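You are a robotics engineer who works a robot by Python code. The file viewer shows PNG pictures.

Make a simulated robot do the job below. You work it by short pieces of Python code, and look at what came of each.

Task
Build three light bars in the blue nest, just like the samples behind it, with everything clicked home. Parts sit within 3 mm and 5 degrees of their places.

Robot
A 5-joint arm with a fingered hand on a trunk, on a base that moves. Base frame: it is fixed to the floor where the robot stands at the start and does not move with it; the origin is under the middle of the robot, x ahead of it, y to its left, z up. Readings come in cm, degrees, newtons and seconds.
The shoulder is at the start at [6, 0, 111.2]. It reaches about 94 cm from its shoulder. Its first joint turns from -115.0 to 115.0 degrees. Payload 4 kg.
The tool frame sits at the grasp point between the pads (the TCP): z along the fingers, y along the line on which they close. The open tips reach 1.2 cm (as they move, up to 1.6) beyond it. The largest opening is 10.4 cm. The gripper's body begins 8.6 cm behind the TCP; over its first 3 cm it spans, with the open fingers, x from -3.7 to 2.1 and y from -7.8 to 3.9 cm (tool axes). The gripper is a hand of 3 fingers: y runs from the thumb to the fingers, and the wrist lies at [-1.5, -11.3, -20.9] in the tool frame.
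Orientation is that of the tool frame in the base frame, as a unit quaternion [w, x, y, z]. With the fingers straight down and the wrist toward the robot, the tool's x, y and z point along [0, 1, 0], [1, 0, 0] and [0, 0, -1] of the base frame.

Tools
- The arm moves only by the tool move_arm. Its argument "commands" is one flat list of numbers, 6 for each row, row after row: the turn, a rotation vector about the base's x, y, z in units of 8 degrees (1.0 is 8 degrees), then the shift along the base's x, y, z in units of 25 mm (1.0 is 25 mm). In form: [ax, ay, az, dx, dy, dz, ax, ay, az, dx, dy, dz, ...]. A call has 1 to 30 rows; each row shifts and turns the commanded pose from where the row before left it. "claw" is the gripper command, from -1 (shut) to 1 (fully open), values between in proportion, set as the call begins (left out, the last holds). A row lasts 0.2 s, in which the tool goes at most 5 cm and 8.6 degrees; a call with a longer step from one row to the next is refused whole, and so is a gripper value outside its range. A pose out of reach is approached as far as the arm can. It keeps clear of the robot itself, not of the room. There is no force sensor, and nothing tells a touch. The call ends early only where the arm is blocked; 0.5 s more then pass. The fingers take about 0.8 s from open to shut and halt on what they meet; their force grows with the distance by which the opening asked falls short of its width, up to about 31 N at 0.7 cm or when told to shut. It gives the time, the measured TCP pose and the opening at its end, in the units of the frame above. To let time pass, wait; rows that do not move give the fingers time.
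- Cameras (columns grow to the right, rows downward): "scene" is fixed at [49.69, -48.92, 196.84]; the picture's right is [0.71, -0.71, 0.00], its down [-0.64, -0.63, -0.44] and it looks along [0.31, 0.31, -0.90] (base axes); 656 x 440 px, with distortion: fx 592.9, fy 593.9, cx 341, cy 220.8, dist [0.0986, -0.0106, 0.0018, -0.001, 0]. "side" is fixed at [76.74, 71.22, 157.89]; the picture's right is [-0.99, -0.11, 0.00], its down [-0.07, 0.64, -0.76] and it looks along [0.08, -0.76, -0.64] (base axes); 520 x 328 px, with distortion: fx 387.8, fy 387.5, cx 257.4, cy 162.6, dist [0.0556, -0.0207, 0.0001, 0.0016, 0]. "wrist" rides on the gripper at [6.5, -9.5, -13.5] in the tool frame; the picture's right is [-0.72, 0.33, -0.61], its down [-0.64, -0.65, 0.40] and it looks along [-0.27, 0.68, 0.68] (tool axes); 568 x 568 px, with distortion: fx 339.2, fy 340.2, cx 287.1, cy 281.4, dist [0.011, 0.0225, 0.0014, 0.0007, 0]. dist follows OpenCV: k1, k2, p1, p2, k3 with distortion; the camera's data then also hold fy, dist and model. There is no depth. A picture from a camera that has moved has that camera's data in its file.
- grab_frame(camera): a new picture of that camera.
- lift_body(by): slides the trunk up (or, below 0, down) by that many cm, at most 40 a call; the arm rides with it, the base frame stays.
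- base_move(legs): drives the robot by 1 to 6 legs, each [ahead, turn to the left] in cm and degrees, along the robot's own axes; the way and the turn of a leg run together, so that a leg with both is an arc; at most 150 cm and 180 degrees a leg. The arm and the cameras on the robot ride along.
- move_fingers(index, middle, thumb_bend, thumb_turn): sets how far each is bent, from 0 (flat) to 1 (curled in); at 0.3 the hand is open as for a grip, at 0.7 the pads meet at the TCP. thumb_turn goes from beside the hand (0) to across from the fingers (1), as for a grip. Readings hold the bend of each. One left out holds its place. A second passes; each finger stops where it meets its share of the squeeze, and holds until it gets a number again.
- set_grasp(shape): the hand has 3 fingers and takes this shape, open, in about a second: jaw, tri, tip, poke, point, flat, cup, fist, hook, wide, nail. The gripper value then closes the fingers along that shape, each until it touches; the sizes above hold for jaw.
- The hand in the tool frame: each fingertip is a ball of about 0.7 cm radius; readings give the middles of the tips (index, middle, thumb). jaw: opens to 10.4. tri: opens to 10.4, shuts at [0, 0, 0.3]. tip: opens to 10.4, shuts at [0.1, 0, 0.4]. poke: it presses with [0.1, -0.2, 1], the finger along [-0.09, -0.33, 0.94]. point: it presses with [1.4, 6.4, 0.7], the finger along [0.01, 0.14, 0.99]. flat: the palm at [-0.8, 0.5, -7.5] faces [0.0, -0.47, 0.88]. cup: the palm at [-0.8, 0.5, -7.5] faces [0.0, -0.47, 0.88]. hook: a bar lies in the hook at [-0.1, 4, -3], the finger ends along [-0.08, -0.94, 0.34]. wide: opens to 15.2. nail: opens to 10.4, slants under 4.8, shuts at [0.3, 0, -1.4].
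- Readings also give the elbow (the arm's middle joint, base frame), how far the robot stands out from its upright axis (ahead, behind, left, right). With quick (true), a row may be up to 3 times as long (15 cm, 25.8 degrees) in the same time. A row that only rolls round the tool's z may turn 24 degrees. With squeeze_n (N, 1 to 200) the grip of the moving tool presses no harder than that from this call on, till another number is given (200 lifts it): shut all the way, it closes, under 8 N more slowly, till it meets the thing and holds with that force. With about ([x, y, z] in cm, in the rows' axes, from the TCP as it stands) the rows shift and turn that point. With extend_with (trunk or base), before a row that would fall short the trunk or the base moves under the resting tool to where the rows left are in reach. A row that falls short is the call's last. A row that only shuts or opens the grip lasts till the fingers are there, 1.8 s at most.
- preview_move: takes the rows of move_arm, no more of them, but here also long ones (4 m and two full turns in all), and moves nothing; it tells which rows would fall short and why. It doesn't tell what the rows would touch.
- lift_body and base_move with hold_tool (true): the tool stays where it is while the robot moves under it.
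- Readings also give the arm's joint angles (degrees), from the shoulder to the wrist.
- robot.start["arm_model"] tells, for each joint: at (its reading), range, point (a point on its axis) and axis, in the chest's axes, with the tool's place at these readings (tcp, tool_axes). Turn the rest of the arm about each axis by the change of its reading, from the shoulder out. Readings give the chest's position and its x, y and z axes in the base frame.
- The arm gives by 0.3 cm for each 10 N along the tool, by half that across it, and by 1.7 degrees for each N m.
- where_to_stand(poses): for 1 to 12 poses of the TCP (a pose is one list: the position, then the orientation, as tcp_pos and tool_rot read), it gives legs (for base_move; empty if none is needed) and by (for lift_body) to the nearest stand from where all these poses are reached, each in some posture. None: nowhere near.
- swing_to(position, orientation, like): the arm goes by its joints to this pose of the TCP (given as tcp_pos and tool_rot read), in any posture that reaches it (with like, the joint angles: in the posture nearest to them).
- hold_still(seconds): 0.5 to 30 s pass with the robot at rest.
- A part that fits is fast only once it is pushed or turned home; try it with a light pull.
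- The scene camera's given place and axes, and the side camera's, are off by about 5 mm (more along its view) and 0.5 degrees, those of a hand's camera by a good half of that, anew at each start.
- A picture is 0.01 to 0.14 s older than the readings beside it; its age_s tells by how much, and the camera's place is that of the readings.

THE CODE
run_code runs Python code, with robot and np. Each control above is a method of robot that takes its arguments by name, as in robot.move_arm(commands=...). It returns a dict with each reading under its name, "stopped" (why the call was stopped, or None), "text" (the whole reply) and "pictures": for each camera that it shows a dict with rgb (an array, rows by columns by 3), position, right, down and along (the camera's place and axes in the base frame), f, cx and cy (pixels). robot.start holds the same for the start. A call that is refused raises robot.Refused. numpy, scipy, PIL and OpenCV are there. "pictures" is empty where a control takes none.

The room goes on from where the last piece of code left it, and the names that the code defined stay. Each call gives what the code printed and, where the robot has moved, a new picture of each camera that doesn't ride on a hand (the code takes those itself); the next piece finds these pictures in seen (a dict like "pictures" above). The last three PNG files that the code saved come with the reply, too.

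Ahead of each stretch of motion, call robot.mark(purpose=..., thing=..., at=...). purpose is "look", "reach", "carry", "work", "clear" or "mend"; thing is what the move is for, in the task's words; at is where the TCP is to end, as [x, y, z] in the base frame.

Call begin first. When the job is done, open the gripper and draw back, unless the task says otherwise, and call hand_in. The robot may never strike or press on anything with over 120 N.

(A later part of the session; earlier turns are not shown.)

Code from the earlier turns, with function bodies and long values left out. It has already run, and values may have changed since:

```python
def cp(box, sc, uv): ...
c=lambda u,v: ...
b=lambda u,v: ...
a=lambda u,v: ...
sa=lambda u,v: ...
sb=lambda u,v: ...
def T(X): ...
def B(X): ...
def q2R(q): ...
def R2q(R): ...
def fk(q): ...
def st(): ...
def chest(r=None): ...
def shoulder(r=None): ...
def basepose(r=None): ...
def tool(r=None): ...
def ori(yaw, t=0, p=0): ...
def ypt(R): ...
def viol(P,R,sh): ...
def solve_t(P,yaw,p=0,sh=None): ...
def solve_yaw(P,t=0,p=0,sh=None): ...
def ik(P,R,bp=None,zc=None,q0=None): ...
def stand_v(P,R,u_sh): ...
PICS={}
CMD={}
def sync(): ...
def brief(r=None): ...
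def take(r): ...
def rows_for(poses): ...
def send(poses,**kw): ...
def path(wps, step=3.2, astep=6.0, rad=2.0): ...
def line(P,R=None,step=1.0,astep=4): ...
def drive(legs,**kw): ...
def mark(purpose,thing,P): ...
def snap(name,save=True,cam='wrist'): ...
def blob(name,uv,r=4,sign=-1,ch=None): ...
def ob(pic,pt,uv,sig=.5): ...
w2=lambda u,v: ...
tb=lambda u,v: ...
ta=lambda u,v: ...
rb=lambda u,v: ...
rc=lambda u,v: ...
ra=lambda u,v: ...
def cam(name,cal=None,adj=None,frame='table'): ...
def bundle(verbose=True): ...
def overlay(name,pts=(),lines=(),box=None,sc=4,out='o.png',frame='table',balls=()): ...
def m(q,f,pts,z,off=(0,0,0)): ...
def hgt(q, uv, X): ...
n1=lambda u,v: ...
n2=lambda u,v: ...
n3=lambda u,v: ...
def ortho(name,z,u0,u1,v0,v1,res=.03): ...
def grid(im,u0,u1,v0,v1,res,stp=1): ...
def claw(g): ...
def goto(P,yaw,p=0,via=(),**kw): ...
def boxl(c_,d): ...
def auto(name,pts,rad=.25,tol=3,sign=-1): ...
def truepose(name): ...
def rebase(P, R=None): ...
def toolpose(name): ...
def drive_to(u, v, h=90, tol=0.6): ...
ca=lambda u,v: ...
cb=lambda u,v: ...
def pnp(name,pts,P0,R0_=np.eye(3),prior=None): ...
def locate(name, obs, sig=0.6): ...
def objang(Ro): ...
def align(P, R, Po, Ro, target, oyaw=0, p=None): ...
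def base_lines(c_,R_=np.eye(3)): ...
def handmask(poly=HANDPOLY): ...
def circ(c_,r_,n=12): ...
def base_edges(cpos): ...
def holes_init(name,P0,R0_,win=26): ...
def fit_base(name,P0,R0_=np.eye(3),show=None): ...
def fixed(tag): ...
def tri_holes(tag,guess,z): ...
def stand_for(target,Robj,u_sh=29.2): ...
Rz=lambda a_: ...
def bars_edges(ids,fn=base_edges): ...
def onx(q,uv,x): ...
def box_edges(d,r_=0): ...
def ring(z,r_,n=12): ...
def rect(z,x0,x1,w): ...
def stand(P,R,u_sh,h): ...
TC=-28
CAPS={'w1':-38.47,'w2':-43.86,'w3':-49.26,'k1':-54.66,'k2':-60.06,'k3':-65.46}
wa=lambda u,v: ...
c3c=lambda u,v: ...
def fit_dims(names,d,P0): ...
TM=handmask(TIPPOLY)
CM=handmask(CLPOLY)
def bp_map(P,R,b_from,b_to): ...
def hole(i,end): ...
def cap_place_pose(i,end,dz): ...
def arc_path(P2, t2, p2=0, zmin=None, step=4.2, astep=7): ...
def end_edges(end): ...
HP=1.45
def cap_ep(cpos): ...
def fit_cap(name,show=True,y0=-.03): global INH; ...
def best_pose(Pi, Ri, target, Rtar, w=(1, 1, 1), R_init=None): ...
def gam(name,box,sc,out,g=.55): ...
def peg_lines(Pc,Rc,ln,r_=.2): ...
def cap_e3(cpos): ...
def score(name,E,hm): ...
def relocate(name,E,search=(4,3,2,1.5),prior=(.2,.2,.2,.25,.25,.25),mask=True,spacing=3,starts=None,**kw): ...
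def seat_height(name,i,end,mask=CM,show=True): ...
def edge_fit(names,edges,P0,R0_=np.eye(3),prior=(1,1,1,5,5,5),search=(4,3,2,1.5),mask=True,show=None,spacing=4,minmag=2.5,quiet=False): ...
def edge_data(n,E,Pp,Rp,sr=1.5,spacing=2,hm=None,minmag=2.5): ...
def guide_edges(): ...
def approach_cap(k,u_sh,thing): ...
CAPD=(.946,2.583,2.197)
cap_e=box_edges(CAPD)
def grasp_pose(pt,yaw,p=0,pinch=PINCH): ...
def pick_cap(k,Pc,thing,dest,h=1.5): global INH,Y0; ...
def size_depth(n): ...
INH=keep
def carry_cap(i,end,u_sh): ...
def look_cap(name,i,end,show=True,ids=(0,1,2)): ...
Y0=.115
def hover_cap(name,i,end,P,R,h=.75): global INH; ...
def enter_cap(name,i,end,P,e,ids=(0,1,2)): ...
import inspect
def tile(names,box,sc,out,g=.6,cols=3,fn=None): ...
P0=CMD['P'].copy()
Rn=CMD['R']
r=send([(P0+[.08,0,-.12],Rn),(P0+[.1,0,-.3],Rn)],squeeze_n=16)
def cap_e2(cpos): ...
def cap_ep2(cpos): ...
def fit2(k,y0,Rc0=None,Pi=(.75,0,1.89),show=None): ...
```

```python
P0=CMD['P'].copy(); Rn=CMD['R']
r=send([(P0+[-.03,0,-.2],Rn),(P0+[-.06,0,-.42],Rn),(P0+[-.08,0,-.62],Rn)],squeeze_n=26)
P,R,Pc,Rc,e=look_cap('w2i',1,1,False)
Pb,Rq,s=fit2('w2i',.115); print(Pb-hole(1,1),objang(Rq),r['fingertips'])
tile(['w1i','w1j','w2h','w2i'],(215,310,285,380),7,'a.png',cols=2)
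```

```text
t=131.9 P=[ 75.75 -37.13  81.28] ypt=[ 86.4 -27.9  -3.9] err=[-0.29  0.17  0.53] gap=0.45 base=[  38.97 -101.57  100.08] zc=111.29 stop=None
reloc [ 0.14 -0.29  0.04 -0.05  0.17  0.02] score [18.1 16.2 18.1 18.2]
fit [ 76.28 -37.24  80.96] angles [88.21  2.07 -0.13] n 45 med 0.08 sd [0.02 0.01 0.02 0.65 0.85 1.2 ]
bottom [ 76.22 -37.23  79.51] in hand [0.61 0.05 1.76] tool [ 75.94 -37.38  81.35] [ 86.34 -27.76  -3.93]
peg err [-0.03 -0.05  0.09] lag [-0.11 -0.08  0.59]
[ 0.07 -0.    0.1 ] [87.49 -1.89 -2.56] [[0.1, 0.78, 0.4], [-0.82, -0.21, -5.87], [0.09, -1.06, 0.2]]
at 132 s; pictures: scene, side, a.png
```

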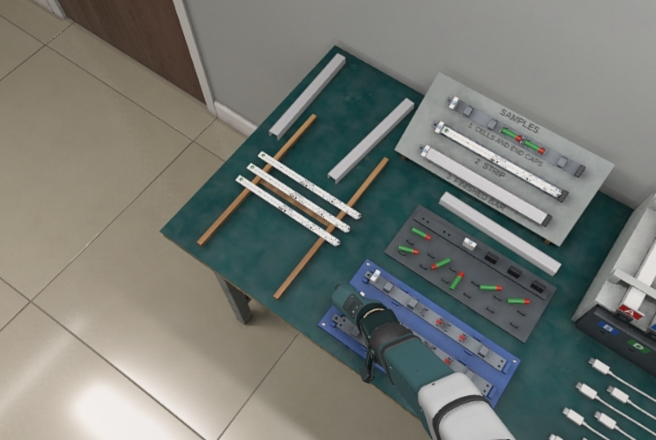

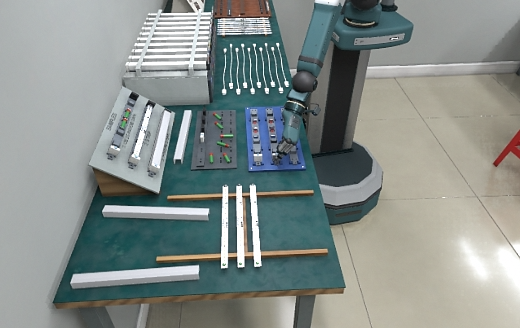

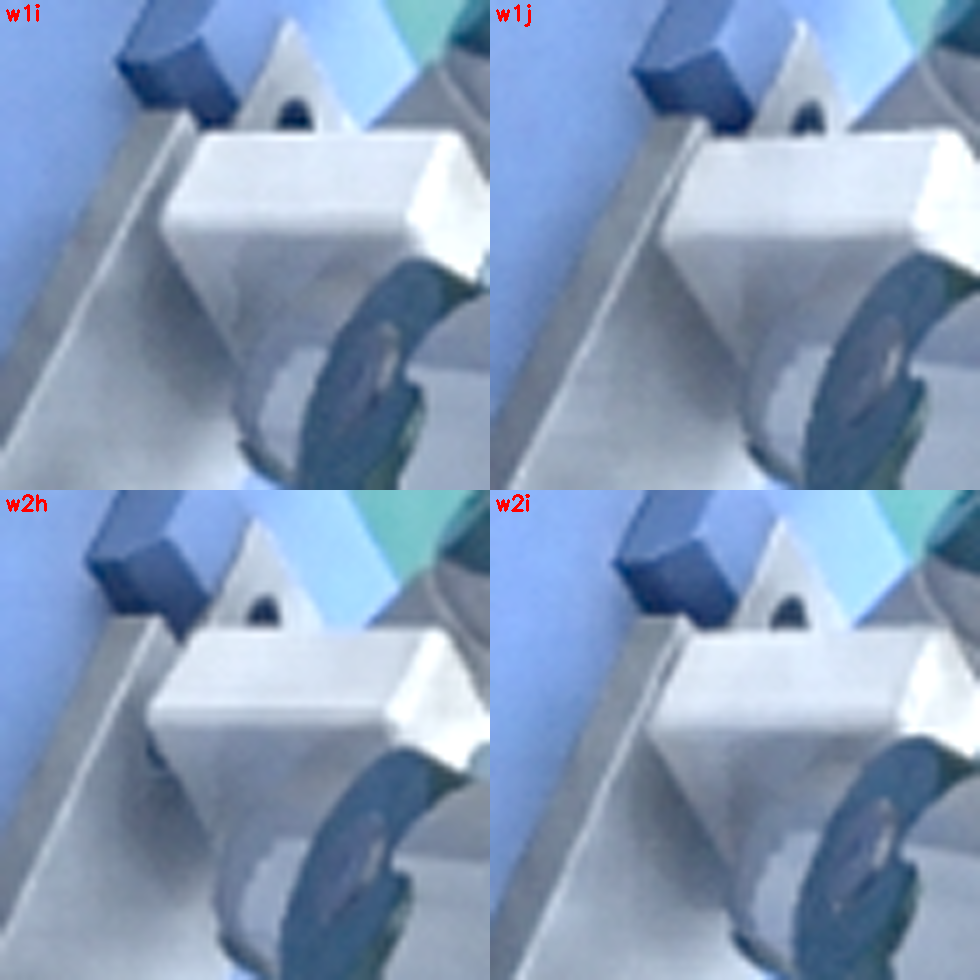

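```python
P0=CMD['P'].copy(); Rn=CMD['R']
r=send([(P0+[0,0,-.3],Rn),(P0+[0,0,-.3],Rn),(P0+[-.03,-.03,.3],Rn),(P0+[-.08,-.05,.85],Rn)],squeeze_n=28)
P,R,Pc,Rc,e=look_cap('w2j',1,1,False,ids=(0,2))
Pb,Rq,s=fit2('w2j',.115); print(Pb-hole(1,1),objang(Rq),r['fingertips'])
tile(['w1k','w1l','w2i','w2j'],(195,300,285,390),6,'a.png',cols=2)
```

```text
t=133.1 P=[ 75.7  -37.19  81.62] ypt=[ 86.6 -28.   -3.6] err=[-0.26  0.16  0.02] gap=0.43 base=[  38.96 -101.61  100.08] zc=111.23 stop=None
reloc [ 0.15 -0.11 -0.14  0.04 -0.01 -0.09] score [19.3 19.4 11.9 19.3  9.9 19.3 19.3 19.3]
fit [ 76.24 -37.13  81.07] angles [87.75 -1.84 -0.43] n 45 med 0.15 sd [0.02 0.01 0.02 0.62 0.84 1.17]
bottom [ 76.28 -37.13  79.62] in hand [0.58 0.06 1.83] tool [ 75.93 -37.28  81.5 ] [ 86.44 -27.98  -3.68]
peg err [0.05 0.06 0.2 ] lag [-0.03  0.07 -0.1 ]
[0.08 0.08 0.25] [89.54 -5.65 -1.91] [[0.1, 0.78, 0.4], [-0.82, -0.21, -5.87], [0.09, -1.06, 0.2]]
at 133 s; pictures: scene, side, a.png
```

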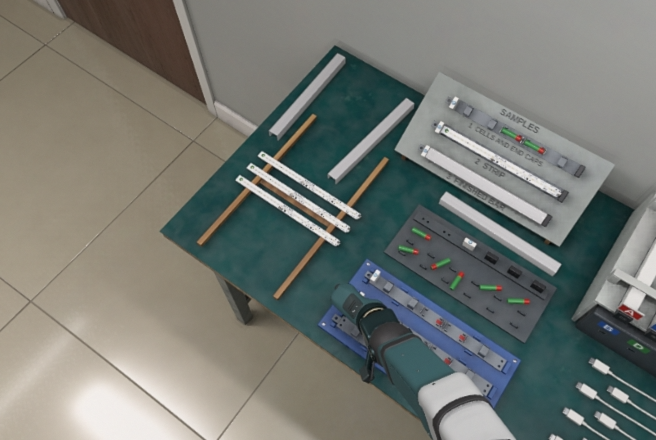

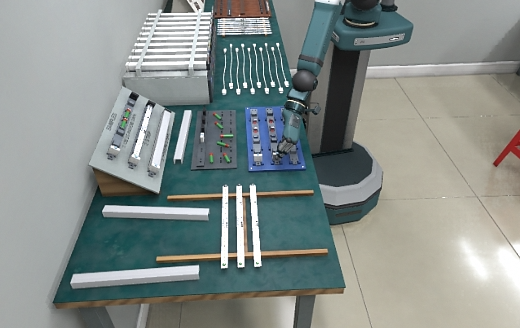

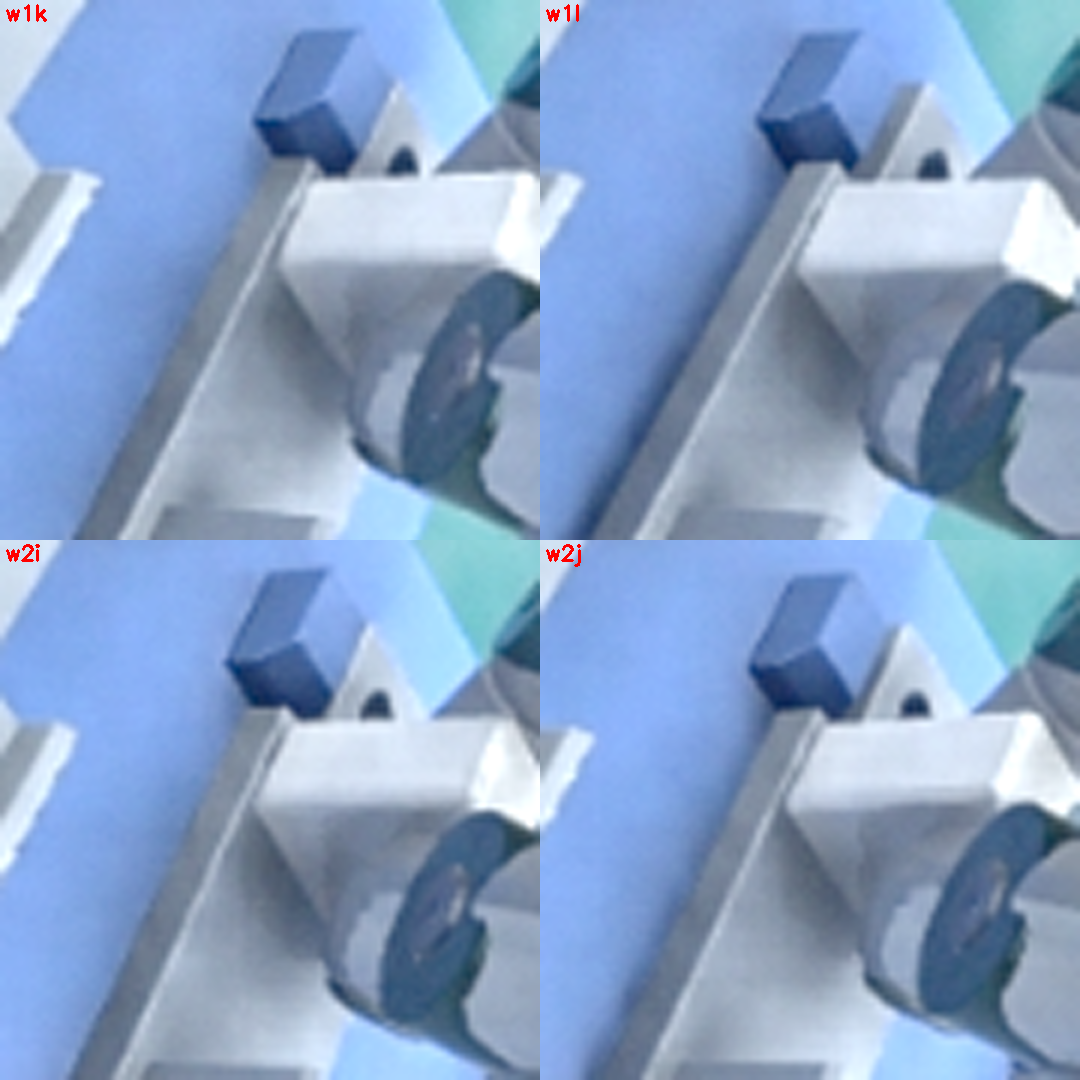

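```python
def release_cap(thing,dz=-.12):
    P0=CMD['P']+[0,0,dz]; Rn=CMD['R']; mark('clear',thing,P0+[0,0,4.2])
    send([(P0,Rn)],squeeze_n=4); send([(P0,Rn)],claw=claw(2.1))
    return send([(P0+[0,0,z_],Rn) for z_ in (.8,2.2,4.2)])
r=release_cap('white end cap of the middle bar')
p=snap('w2k',False); P,R=relocate('w2k',bars_edges((0,1,2),end_edges(1))+guide_edges(),mask=TM,spacing=2,prior=(.3,.3,.3,.15,.15,.15))
print(seat_height('w2k',1,1,mask=TM,show=False))
tile(['w1m','w2k'],(130,250,330,450),3,'a.png',cols=2)
```

```text
t=133.7 P=[ 75.79 -37.22  81.51] ypt=[ 86.5 -27.9  -3.7] err=[-0.18  0.13  0.03] gap=0.51 base=[  38.99 -101.61  100.07] zc=111.26 stop=None
t=135.2 P=[ 75.71 -37.2   81.57] ypt=[ 86.6 -27.8  -3.6] err=[-0.25  0.16  0.09] gap=2.37 base=[  38.96 -101.62  100.07] zc=111.25 stop=None
t=136.3 P=[ 75.78 -37.22  85.62] ypt=[ 86.6 -27.9  -3.6] err=[-0.19  0.13 -0.06] gap=2.36 base=[  38.96 -101.61  100.08] zc=111.25 stop=None
reloc [ 0.24 -0.27  0.03  0.11  0.35 -0.05] score [18.4 10.4 18.4 18.4]
fit [ 76.24 -37.17  79.46] angles [88.84  1.   -0.1 ] n 82 med 0.15 sd [0.01 0.01 0.02 0.4  0.52 0.35]
[0.   0.01 0.04]
at 136 s; pictures: scene, side, a.png
```

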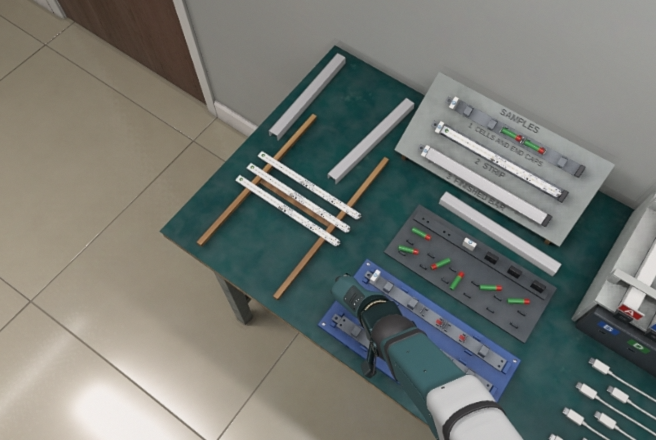

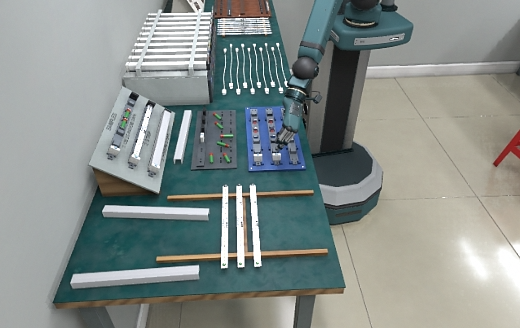

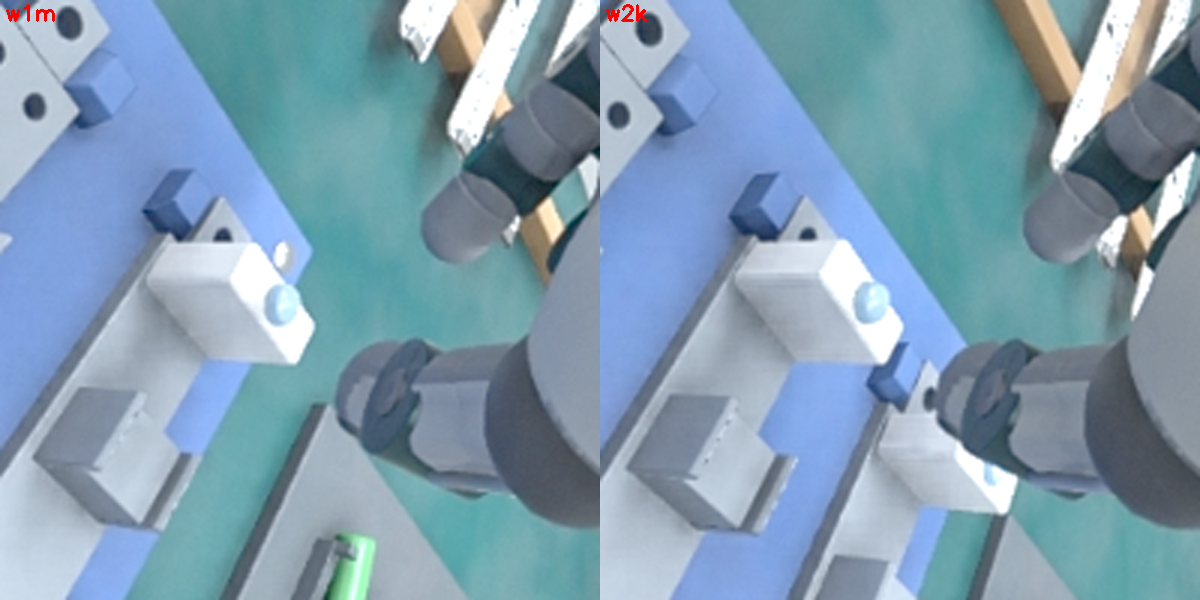

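```python
def side_err(b0,b1):
    d=b1[:2]-b0[:2]; a=np.radians((b0[2]+b1[2])/2); return d@[-np.sin(a),np.cos(a)], d@[np.cos(a),np.sin(a)]
G=np.array([100.25,CAPS['w3']-.1,81.0])
for us in (35,36,37,38,39):
    b_=stand(G+[0,.17,0],ori(0,TC),us,78)
    print(us,b_,side_err(basepose(),b_),[ (u2,np.round(side_err(b_,stand(hole(0,1)+[0,0,2],ori(90,TC),u2,100)),1)) for u2 in (35,36,37)], ik(G,ori(0,TC),b_))
print(ik(hole(0,1)+[0,0,2],ori(90,TC),stand(hole(0,1)+[0,0,2],ori(90,TC),36,100)))
```

```text
35 [ 33.75 -12.97  78.  ] (np.float64(6.689489383041538), np.float64(88.5358080325137)) [(35, array([ -3.8, -84.6])), (36, array([ -4.7, -83. ])), (37, array([ -5.7, -81.4]))] (array([110.03,  70.75,  56.96,   7.14, -41.54]), np.float64(0.012064281213005984))
36 [ 34.75 -13.59  78.  ] (np.float64(5.679190698902997), np.float64(87.92945717265641)) [(35, array([ -2.8, -84. ])), (36, array([ -3.7, -82.4])), (37, array([ -4.7, -80.8]))] (array([110.03,  68.48,  61.74,   4.63, -41.54]), np.float64(0.012246312015425972))
37 [ 35.75 -14.22  78.  ] (np.float64(4.668892014764455), np.float64(87.32310631279911)) [(35, array([ -1.7, -83.4])), (36, array([ -2.7, -81.8])), (37, array([ -3.7, -80.2]))] (array([110.03,  66.43,  66.12,   2.31, -41.54]), np.float64(0.012433770922784257))
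38 [ 36.75 -14.84  78.  ] (np.float64(3.658593330625913), np.float64(86.71675545294181)) [(35, array([ -0.7, -82.8])), (36, array([ -1.7, -81.2])), (37, array([ -2.7, -79.5]))] (array([110.03,  64.53,  70.18,   0.13, -41.54]), np.float64(0.01262690319930107))
39 [ 37.75 -15.46  78.  ] (np.float64(2.648294646487372), np.float64(86.11040459308451)) [(35, array([  0.3, -82.2])), (36, array([ -0.7, -80.6])), (37, array([ -1.7, -78.9]))] (array([110.03,  62.77,  74.  ,  -1.93, -41.54]), np.float64(0.012825969033821789))
(array([ 41.93,  50.76, 100.32, -16.23, -41.47]), np.float64(0.0010258050681887319))
at 136 s; pictures: none, as the robot has not moved
```

```python
print([ (j['range']) for j in robot.start['arm_model']['joints']] if 'joints' in robot.start['arm_model'] else robot.start['arm_model'].keys())
for us in (40.5,41,41.5):
    b_=stand(G+[0,.17,0],ori(0,TC),us,78)
    print(us,b_,side_err(basepose(),b_),[ (u2,np.round(side_err(b_,stand(hole(0,1)+[0,0,2],ori(90,TC),u2,100)),1)) for u2 in (36,37,38)], ik(G,ori(0,TC),b_),ik(G+[0,0,6],ori(0,TC),b_))
for u2 in (37,38):
    for z in (2,5,7): print(u2,ik(hole(0,1)+[0,0,z],ori(90,TC),stand(hole(0,1)+[0,0,2],ori(90,TC),u2,100)))
```

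```text
dict_keys(['at', 'range', 'point', 'axis', 'slides', 'tcp', 'tool_axes'])
40.5 [ 39.25 -16.4   78.  ] (np.float64(1.1328466202795595), np.float64(85.20087830329857)) [(36, array([  0.8, -79.7])), (37, array([ -0.2, -78. ])), (38, array([ -1.1, -76.4]))] (array([110.03,  60.34,  79.35,  -4.84, -41.55]), np.float64(0.013136302225982062)) (array([110.03,  53.18,  81.81,  -0.14, -41.55]), np.float64(0.013095231081535269))
41 [ 39.75 -16.71  78.  ] (np.float64(0.6276972782102888), np.float64(84.89770287336992)) [(36, array([  1.3, -79.4])), (37, array([  0.4, -77.7])), (38, array([ -0.6, -76.1]))] (array([110.04,  59.57,  81.06,  -5.78, -41.55]), np.float64(0.013243023740957665)) (array([110.03,  52.36,  83.48,  -1.  , -41.55]), np.float64(0.013201624867329176))
41.5 [ 40.25 -17.02  78.  ] (np.float64(0.12254793614101815), np.float64(84.59452744344127)) [(36, array([  1.8, -79. ])), (37, array([  0.9, -77.4])), (38, array([ -0.1, -75.8]))] (array([110.04,  58.83,  82.72,  -6.7 , -41.55]), np.float64(0.013351448861143742)) (array([110.04,  51.57,  85.12,  -1.85, -41.55]), np.float64(0.013309717014693058))
37 (array([ 41.93,  49.  , 104.6 , -18.76, -41.47]), np.float64(0.0010411837242982702))
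37 (array([ 41.93,  44.81, 105.9 , -15.86, -41.47]), np.float64(0.001053419113813623))
37 (array([ 41.93,  42.1 , 106.53, -13.78, -41.47]), np.float64(0.0010615759979739174))
38 (array([ 41.93,  47.35, 108.73, -21.24, -41.47]), np.float64(0.0010574744893316517))
38 (array([ 41.93,  43.02, 110.03, -18.21, -41.47]), np.float64(0.0010700776718824527))
38 (array([ 41.93,  40.21, 110.67, -16.03, -41.47]), np.float64(0.001078479748882223))
at 136 s; pictures: none, as the robot has not moved
```

```python
print(robot.start['arm_model']['range'])
p=approach_cap('w3',40.6,'third white end cap')
Pc,Rc=edge_fit('w3a',cap_e,[100.25,CAPS['w3']-.1,79.2],prior=(.3,.3,.1,.05,.05,.05),mask=TM,spacing=1.5,search=(7,4,2,1.5),show=dict(box=(130,250,330,450),sc=5))
```

```text
[[-112.0, 112.0], [-18.0, 155.0], [0.0, 0.0], [2.0, 147.0], [0.0, 0.0], [-115.0, 115.0], [-172.0, 172.0]]
[ 39.35 -16.46  78.  ] [[np.float64(85.66939058065925), np.float64(-22.080396566551585)]]
t=140.6 P=[99.69 27.82 85.63] ypt=[ 64.  -27.8  -3.4] err=[0. 0. 0.] gap=2.36 base=[ 40.91 -17.33  77.4 ] zc=111.17 stop=None
t=144.7 P=[100.23 -49.37  84.2 ] ypt=[ -0.3 -28.1  -0.2] err=[-0.02 -0.18 -0.1 ] gap=2.36 base=[ 41.01 -17.51  77.4 ] zc=111.19 stop=None
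18 [[-0.03, 1.85, 0.36], [-0.9, -0.47, -4.73], [-0.05, -1.89, 0.34]] [109.5, 53.4, 0.0, 87.1, 0.0, -5.9, -41.4]
fit [100.37 -49.46  78.97] angles [0.02 0.   0.01] n 84 med 0.15 sd [0.03 0.03 0.04 0.05 0.05 0.05]
at 145 s; pictures: scene, side, o.png
```

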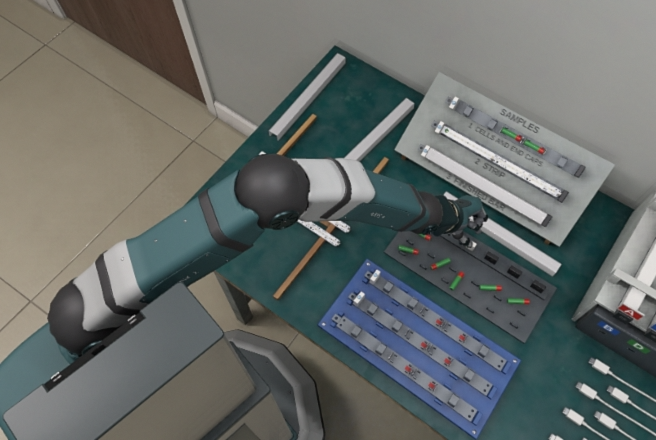

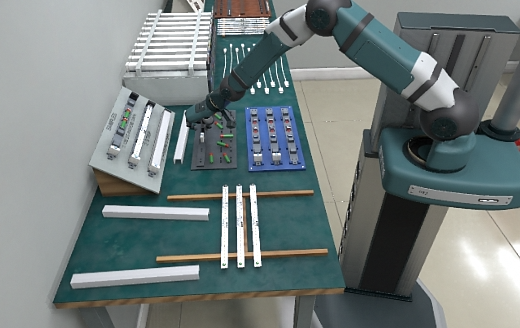

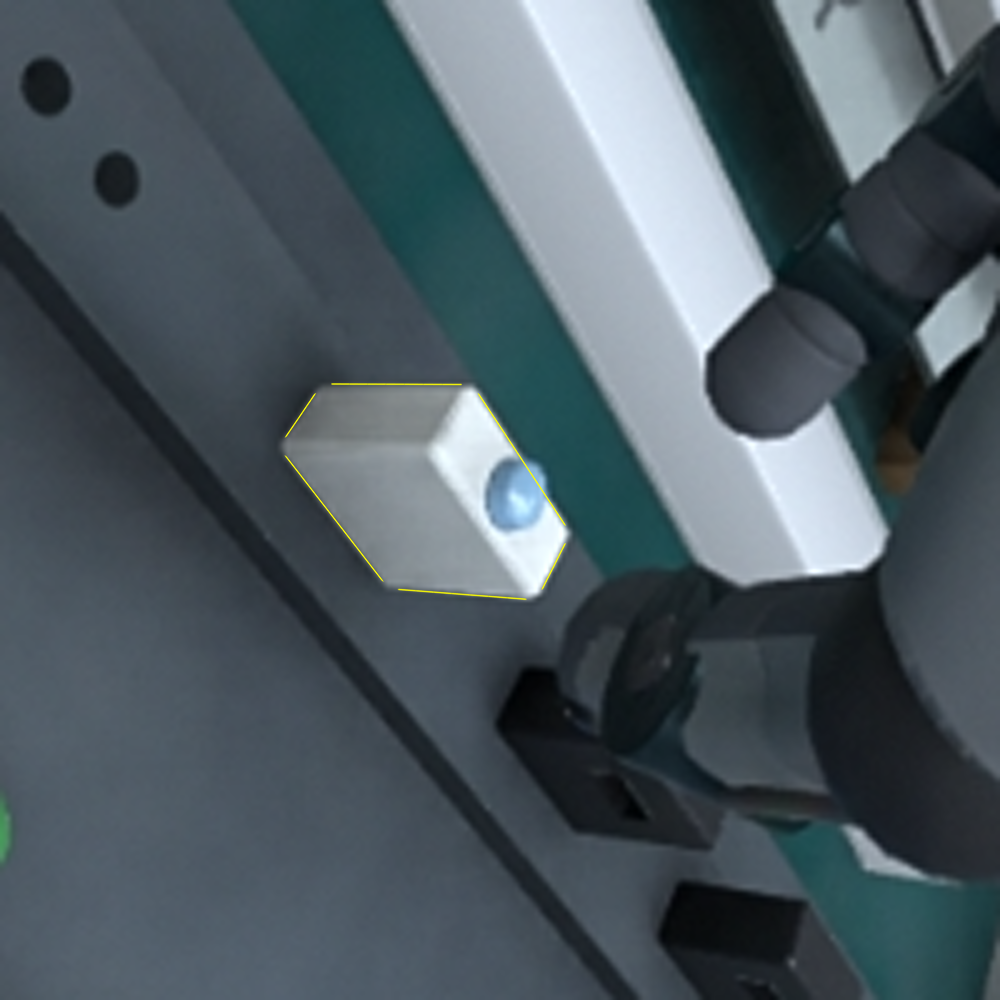

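```python
pick_cap('w3',Pc,'third white end cap',hole(0,1)+[-.25,0,1.9],h=1.45)
print(INH[0])
```

```text
[100.22 -49.1   80.89] [ -0.   -27.94   0.  ]
t=145.8 P=[100.18 -48.97  80.97] ypt=[  0.2 -27.9   0.4] err=[-0.05  0.13  0.08] gap=2.36 base=[ 41.02 -17.53  77.4 ] zc=111.19 stop=None
fit [100.48 -49.5   78.99] angles [ 0.01 -0.    0.  ] n 42 med 0.24 sd [0.03 0.03 0.03 0.05 0.05 0.05]
pinch err [ 0.15 -0.15 -0.11]
t=146.3 P=[100.33 -49.22  80.96] ypt=[  0.2 -28.    0.1] err=[-0.05  0.03  0.18] gap=2.36 base=[ 41.02 -17.53  77.4 ] zc=111.19 stop=None
t=147.6 P=[100.3  -49.2   80.95] ypt=[  0.2 -28.    0.1] err=[-0.08  0.05  0.17] gap=0.78 base=[ 41.02 -17.53  77.4 ] zc=111.19 stop=None
[[ 0.1   0.93  0.41]
 [-0.94 -0.3  -4.9 ]
 [ 0.04 -1.1   0.29]]
t=148.9 P=[100.39 -49.19  84.48] ypt=[  0.2 -28.    0.1] err=[0.02 0.06 0.1 ] gap=0.64 base=[ 41.03 -17.54  77.4 ] zc=111.19 stop=None
expected [0.58 0.15 1.86]
Y0 0.145
fit [100.62 -49.41  84.21] angles [1.07 0.87 6.88] n 48 med 0.24 sd [0.01 0.03 0.02 0.97 0.82 1.41]
bottom [100.45 -49.39  82.77] in hand [ 0.75 -0.03  1.54] tool [100.48 -49.33  84.48] [  0.19 -27.98   0.15]
[ 0.75 -0.03  1.54]
at 149 s; pictures: scene, side, o.png
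```

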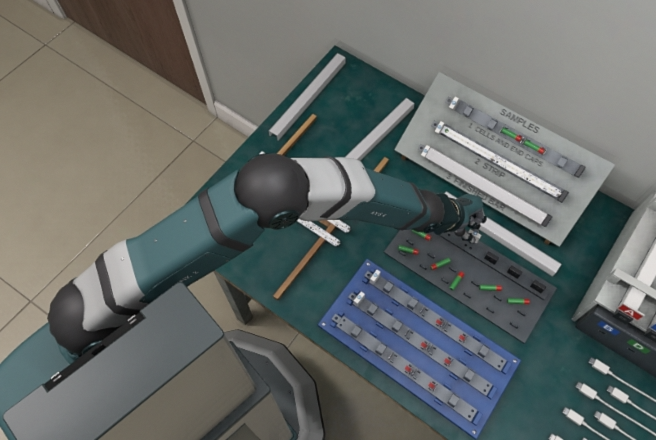

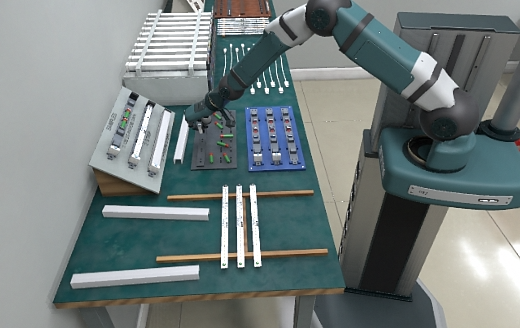

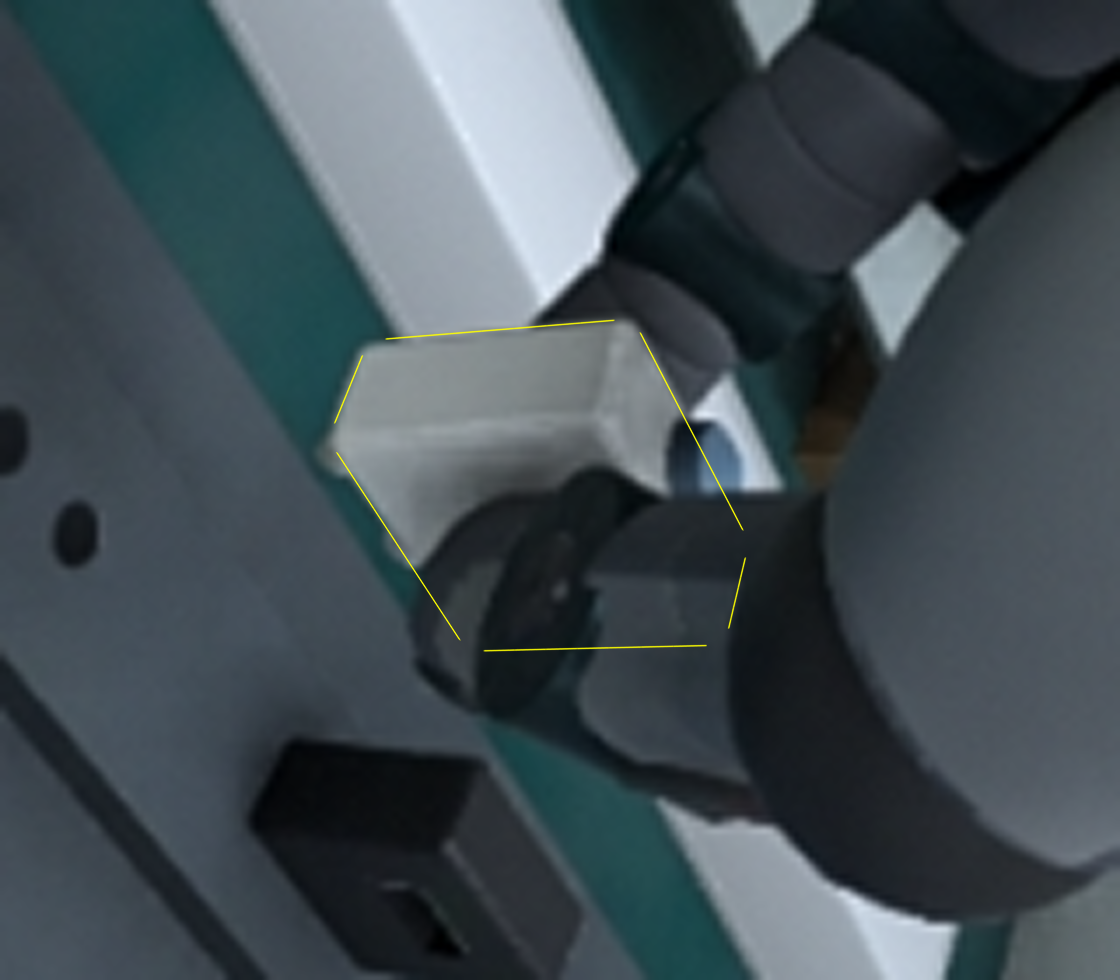

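```python
def fit3(k,y0,show=None,mask=None,pri=6):
    # cap pose from INH start, depth fixed by the pinch
    P_,R_=truepose(k); best=None; mask=CM if mask is None else mask
    ax=int(abs(R_[1,1])>abs(R_[0,1])); pr=[.3,.3,.3,pri,pri,pri]; pr[ax]=.005
    for dz in (-.1,0,.1):
        for dx in (-.1,0,.1):
            Pi=INH[0]+INH[1]@[0,0,HP]+[dx,0,dz]; Pi[1]=y0
            Pq,Rq=edge_fit(k,cap_ep2,P_+R_@Pi,R_@INH[1],prior=pr,mask=mask,spacing=1,search=(3,2,1.5,1.5),quiet=True)
            s=score(k,[Pq+np.array(l)@Rq.T for l in cap_ep2(Rq.T@(cam(k)['position']-Pq))],mask)
            if best is None or s>best[0]: best=(s,Pq,Rq)
    s,Pq,Rq=best; Pb=Pq-Rq@[0,0,HP]
    if show: overlay(k,lines=[Pq+np.array(l)@Rq.T for l in cap_ep2(Rq.T@(cam(k)['position']-Pq))]+[Pb+np.array(circ([0,y_,-.4],.2))@Rq.T for y_ in (-.6,.6)],box=(220,310,320,390),sc=10,out=show)
    print('fit3',round(s,1),Pb,objang(Rq),'in hand',R_.T@(Pb-P_)); return Pb,Rq
Pb,Rq=fit3('w3c',Y0,'a.png')
size_depth('w3c')
tile(['w2c','w3c'],(220,310,320,390),7,'b.png',cols=2,g=.8)
```

```text
fit3 19.7 [100.47 -49.32  82.87] [ 9.05 -1.18  6.39] in hand [ 0.76 -0.01  1.41]
size-based w3c [0.12 0.04 0.11]
at 149 s; pictures: a.png, b.png
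```

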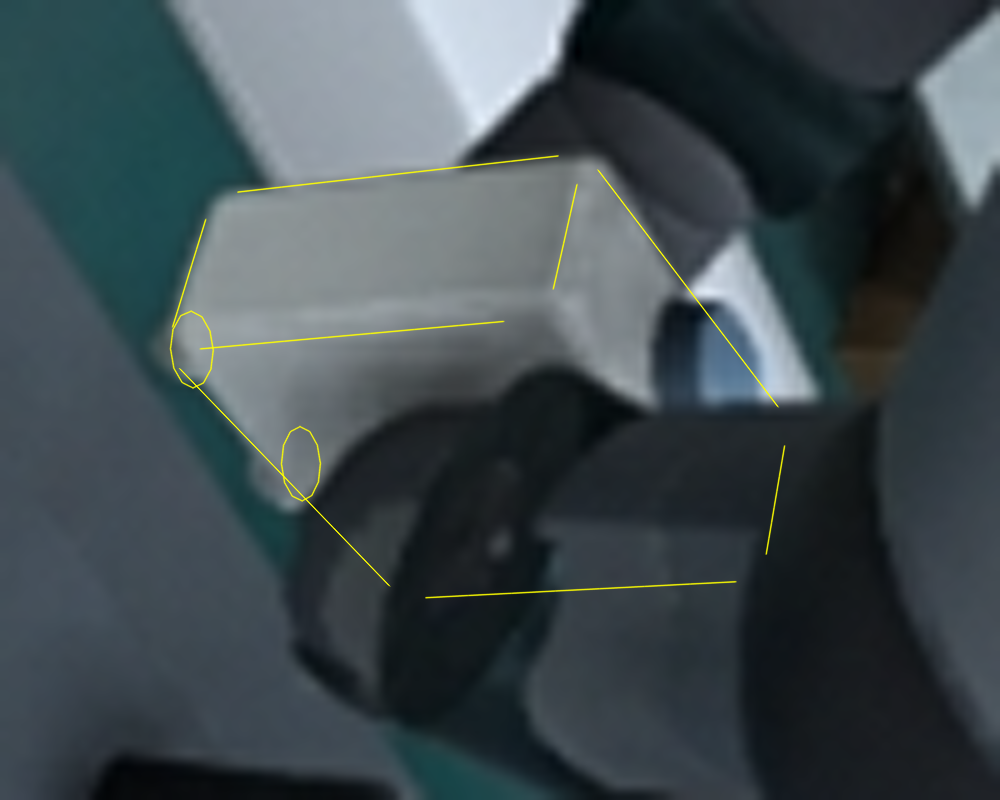

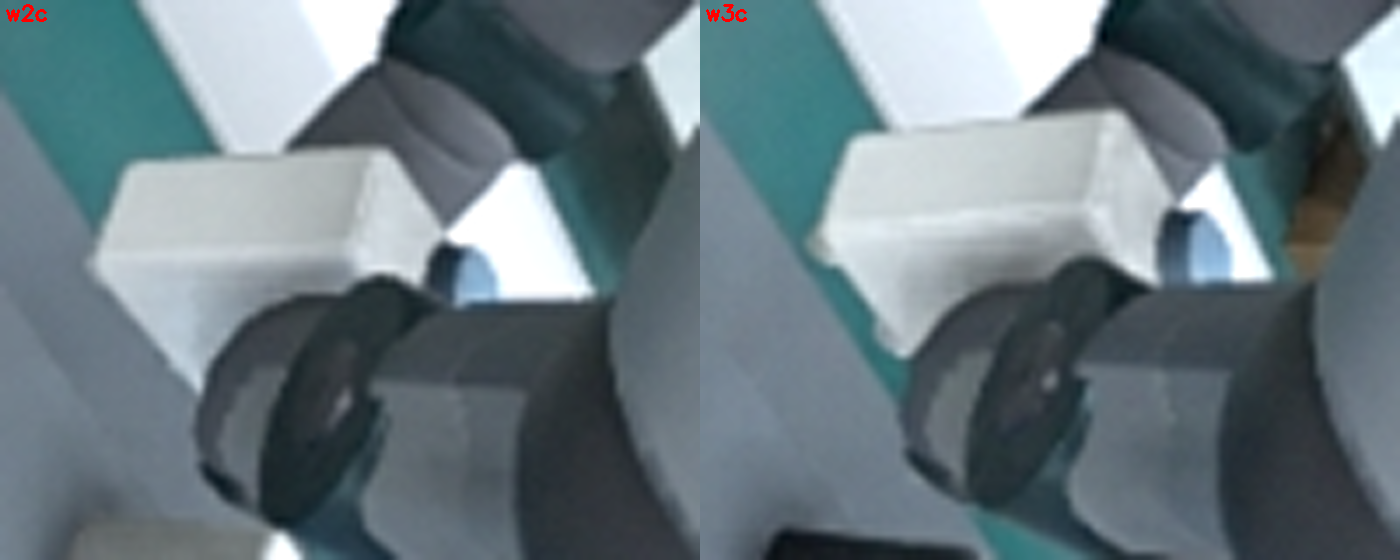

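```python
Pc,Rc=fit_cap('w3c',False,y0=Y0); P,R=truepose('w3c'); INH=(R.T@(Pc-P),R.T@Rc)
Rn=Rz(90)@INH[1].T; Pn=hole(0,1)+[0,0,3.0]-Rn@INH[0]; print(ypt(Rn))
for u2 in (36,37,38,39):
    b_=stand(Pn,Rn,u2,100); print(u2,b_,side_err(basepose(),b_),ik(Pn,Rn,b_))
```

```text
fit [100.62 -49.38  84.22] angles [2.23 1.7  7.87] n 48 med 0.2 sd [0.01 0.02 0.02 1.   0.85 1.35]
bottom [100.42 -49.35  82.79] in hand [ 0.78 -0.05  1.5 ] tool [100.48 -49.33  84.48] [  0.19 -27.98   0.15]
[ 83.5  -29.09  -8.93]
36 [ 37.04 -97.01 100.  ] (np.float64(2.177678734111753), np.float64(-79.5408563307604)) (array([ 41.71,  48.05, 104.51, -25.12, -37.75]), np.float64(0.0010697607539332241))
37 [ 38.04 -95.39 100.  ] (np.float64(1.2147197990997067), np.float64(-77.90013243855901)) (array([ 41.71,  46.34, 108.68, -27.59, -37.75]), np.float64(0.0010873753289711698))
38 [ 39.04 -93.77 100.  ] (np.float64(0.2517608640876607), np.float64(-76.25940854635759)) (array([ 41.71,  44.74, 112.71, -30.02, -37.75]), np.float64(0.0011060302521283545))
39 [ 40.04 -92.15 100.  ] (np.float64(-0.7111980709243857), np.float64(-74.6186846541562)) (array([ 41.71,  43.24, 116.62, -32.42, -37.76]), np.float64(0.0011258195087092422))
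at 149 s; pictures: none, as the robot has not moved
```

```python
r=carry_cap(0,1,37.5)
P,R,Pc,Rc,e=look_cap('w3d',0,1,True)
```

```text
[ 38.54 -94.58 100.  ] [ 83.5  -29.09  -8.93] (array([ 41.71,  45.53, 110.71, -28.81, -37.75]), np.float64(0.0010965671242760796))
t=153.1 P=[92.38 23.19 84.23] ypt=[ 61.2 -29.2  -8.6] err=[-0.05  0.09  0.13] gap=0.59 base=[ 41.01 -17.52  77.4 ] zc=111.19 stop=None
[[np.float64(-77.59474413541298), np.float64(22.60462094943267)]]
t=157.6 P=[ 71.14 -36.2   84.26] ypt=[ 83.5 -29.2  -8.6] err=[0. 0. 0.] gap=0.57 base=[ 38.82 -93.09  99.58] zc=111.09 stop=None
reloc [ 0.15 -0.09  0.02  0.09  0.05 -0.07] score [17.9 18.1 12.8 17.8 17.8 17.8 15.8 15.7]
fit [ 71.41 -36.08  84.11] angles [89.56 -0.79 -3.21] n 50 med 0.15 sd [0.02 0.01 0.02 0.71 0.89 1.33]
bottom [ 71.43 -36.    82.66] in hand [0.73 0.05 1.43] tool [ 71.35 -36.26  84.24] [ 83.23 -29.1   -8.76]
peg err [0.99 1.15 3.24] lag [ 0.21 -0.06 -0.02]
at 158 s; pictures: scene, side, o.png
```

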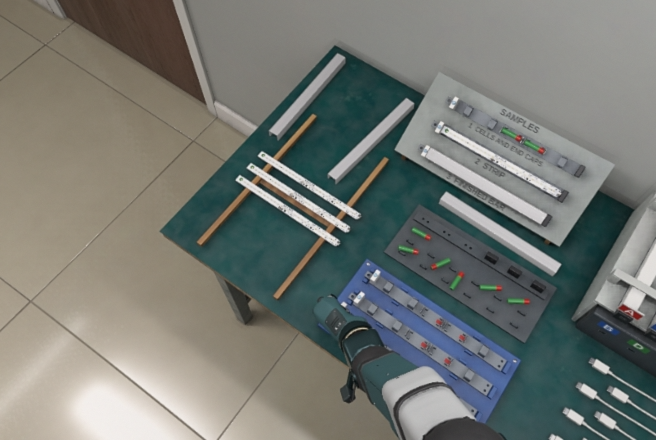

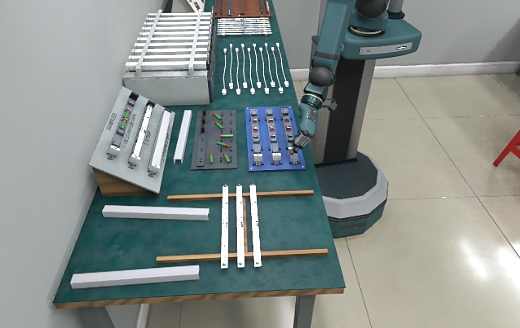

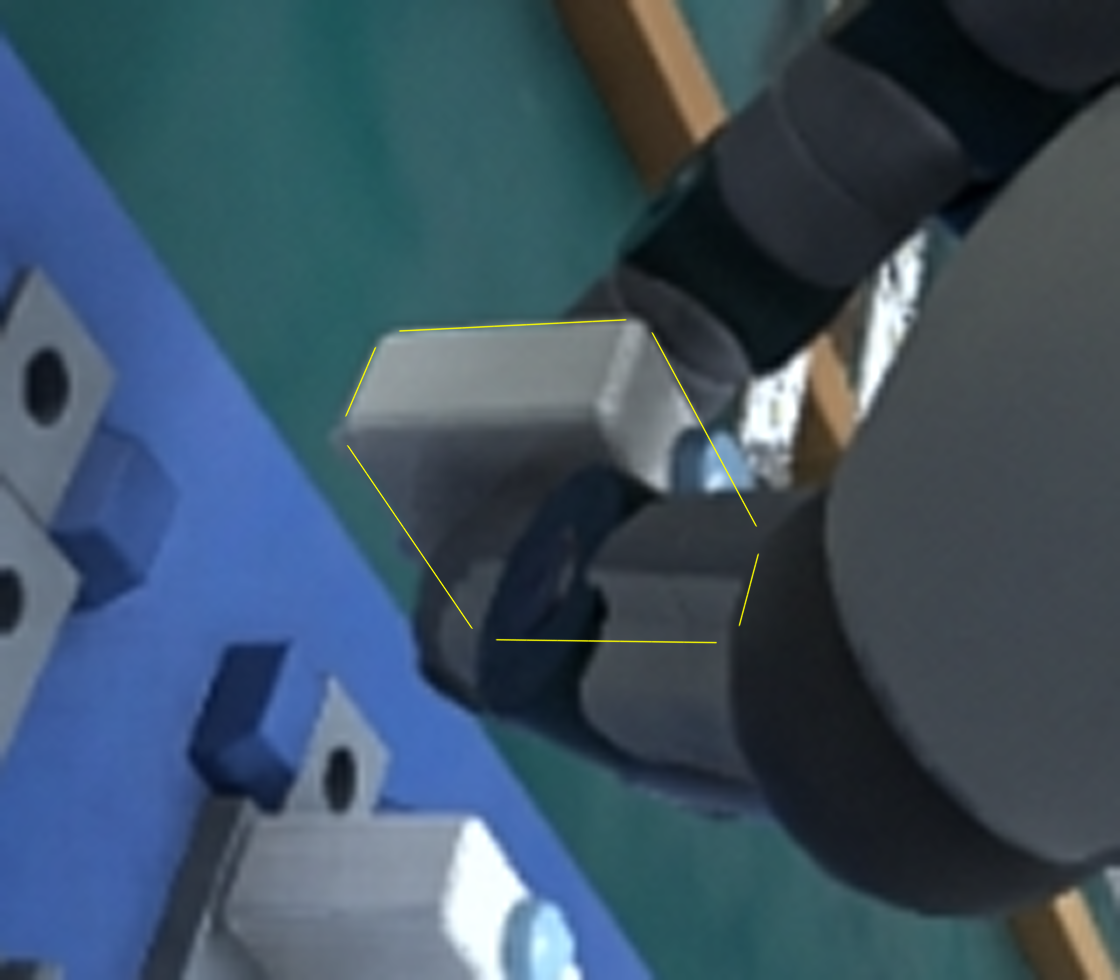

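```python
Y0=.145
r=hover_cap('w3d',0,1,P,R,h=.8)
P,R,Pc,Rc,e=look_cap('w3e',0,1,True); size_depth('w3e'); print(r['fingertips'])
```

```text
fit [ 71.41 -36.08  84.11] angles [89.56 -0.79 -3.21] n 50 med 0.15 sd [0.02 0.01 0.02 0.71 0.89 1.33]
bottom [ 71.43 -36.    82.66] in hand [0.73 0.05 1.43] tool [ 71.35 -36.26  84.24] [ 83.23 -29.1   -8.76]
left over [ 0.3  -0.19  0.36] tool [ 86.06 -28.34  -4.53]
t=158.8 P=[ 70.21 -37.23  81.76] ypt=[ 86.3 -28.2  -4.5] err=[-0.19  0.06 -0.06] gap=0.57 base=[ 38.82 -93.09  99.59] zc=111.09 stop=None
reloc [ 0.1  -0.11 -0.01  0.09 -0.1  -0.03] score [15.3 15.3 15.3 15.3 15.3 15.3 15.2 15.3]
fit [ 70.53 -37.11  81.63] angles [88.08  0.77  0.3 ] n 48 med 0.13 sd [0.02 0.01 0.02 0.71 0.85 1.28]
bottom [ 70.51 -37.12  80.18] in hand [0.72 0.03 1.46] tool [ 70.44 -37.27  81.8 ] [ 86.25 -28.31  -4.58]
peg err [0.06 0.01 0.76] lag [ 0.03  0.02 -0.02]
size-based w3e [0.01 0.16 0.21]
[[0.17, 0.88, 0.44], [-0.94, -0.21, -5.98], [-0.06, -1.02, 0.29]]
at 159 s; pictures: scene, side, o.png
```

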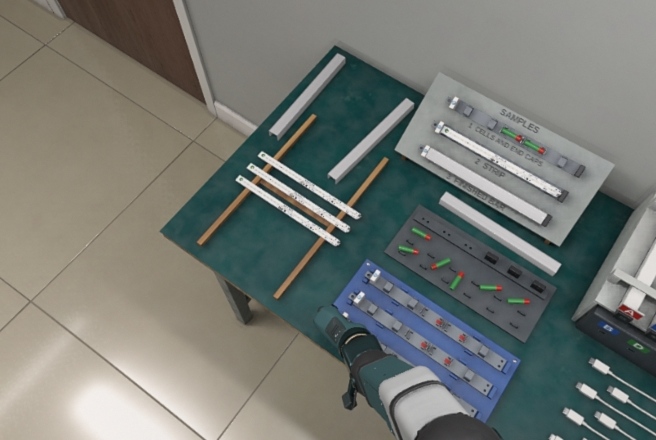

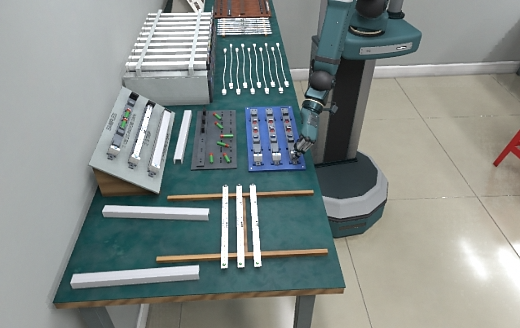

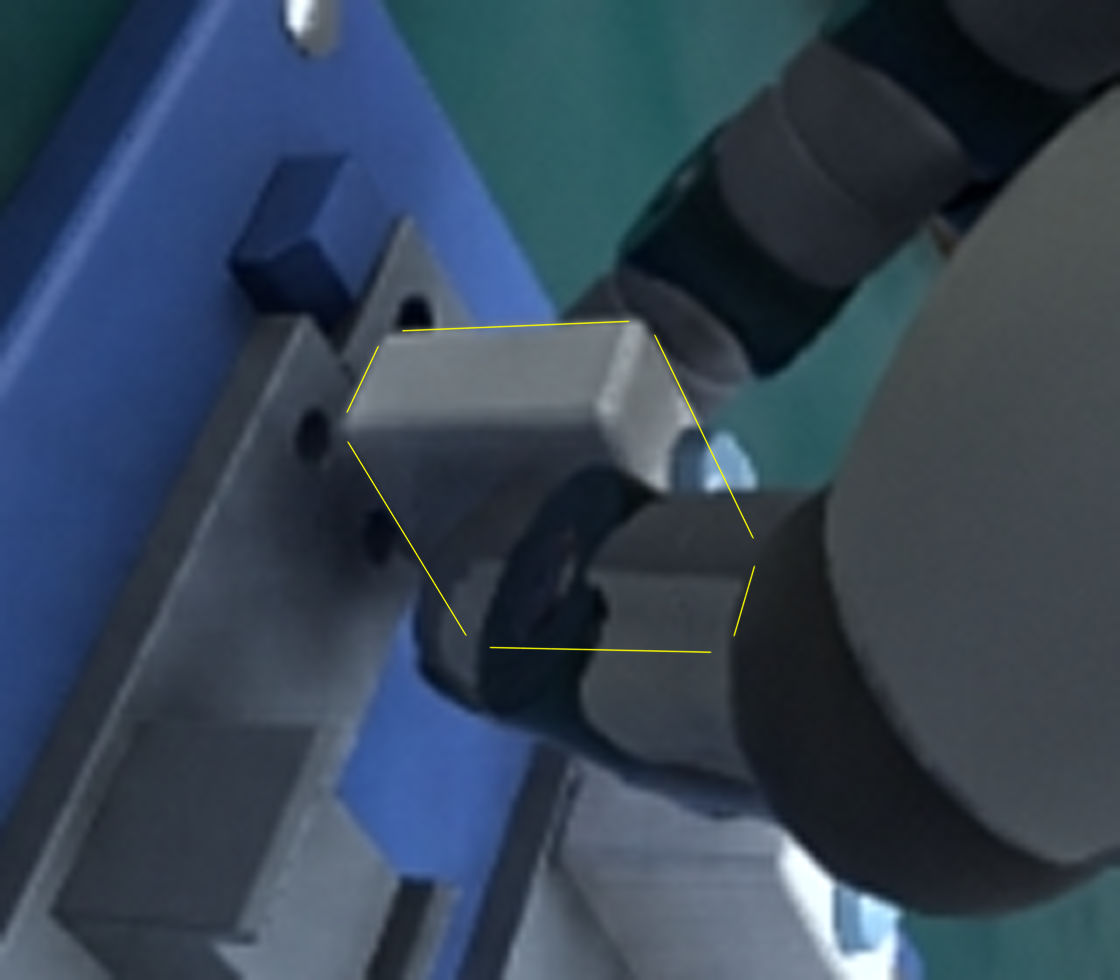

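```python
mark('work','third white end cap',P-[0,0,.9])
P,R,Pc,Rc,e=enter_cap('w3f',0,1,P,e*[.6,1,1])
tile(['w1i','w2g','w3e','w3f'],(215,310,285,380),7,'a.png',cols=2)
```

```text
t=159.7 P=[ 70.24 -37.05  81.3 ] ypt=[ 86.3 -28.3  -4.5] err=[-0.16  0.23  0.08] gap=0.57 base=[ 38.82 -93.1   99.59] zc=111.09 stop=None
reloc [ 0.13 -0.14  0.07  0.14 -0.06 -0.13] score [15.2 15.  15.2 15.1 15.1 15.1 15.2]
fit [ 70.51 -37.04  81.16] angles [88.21  0.99  0.39] n 50 med 0.09 sd [0.02 0.01 0.02 0.65 0.79 1.18]
bottom [ 70.49 -37.05  79.71] in hand [0.73 0.03 1.44] tool [ 70.44 -37.19  81.32] [ 86.11 -28.37  -4.69]
peg err [0.04 0.08 0.3 ] lag [0.03 0.08 0.1 ]
at 160 s; pictures: scene, side, o.png, a.png
```

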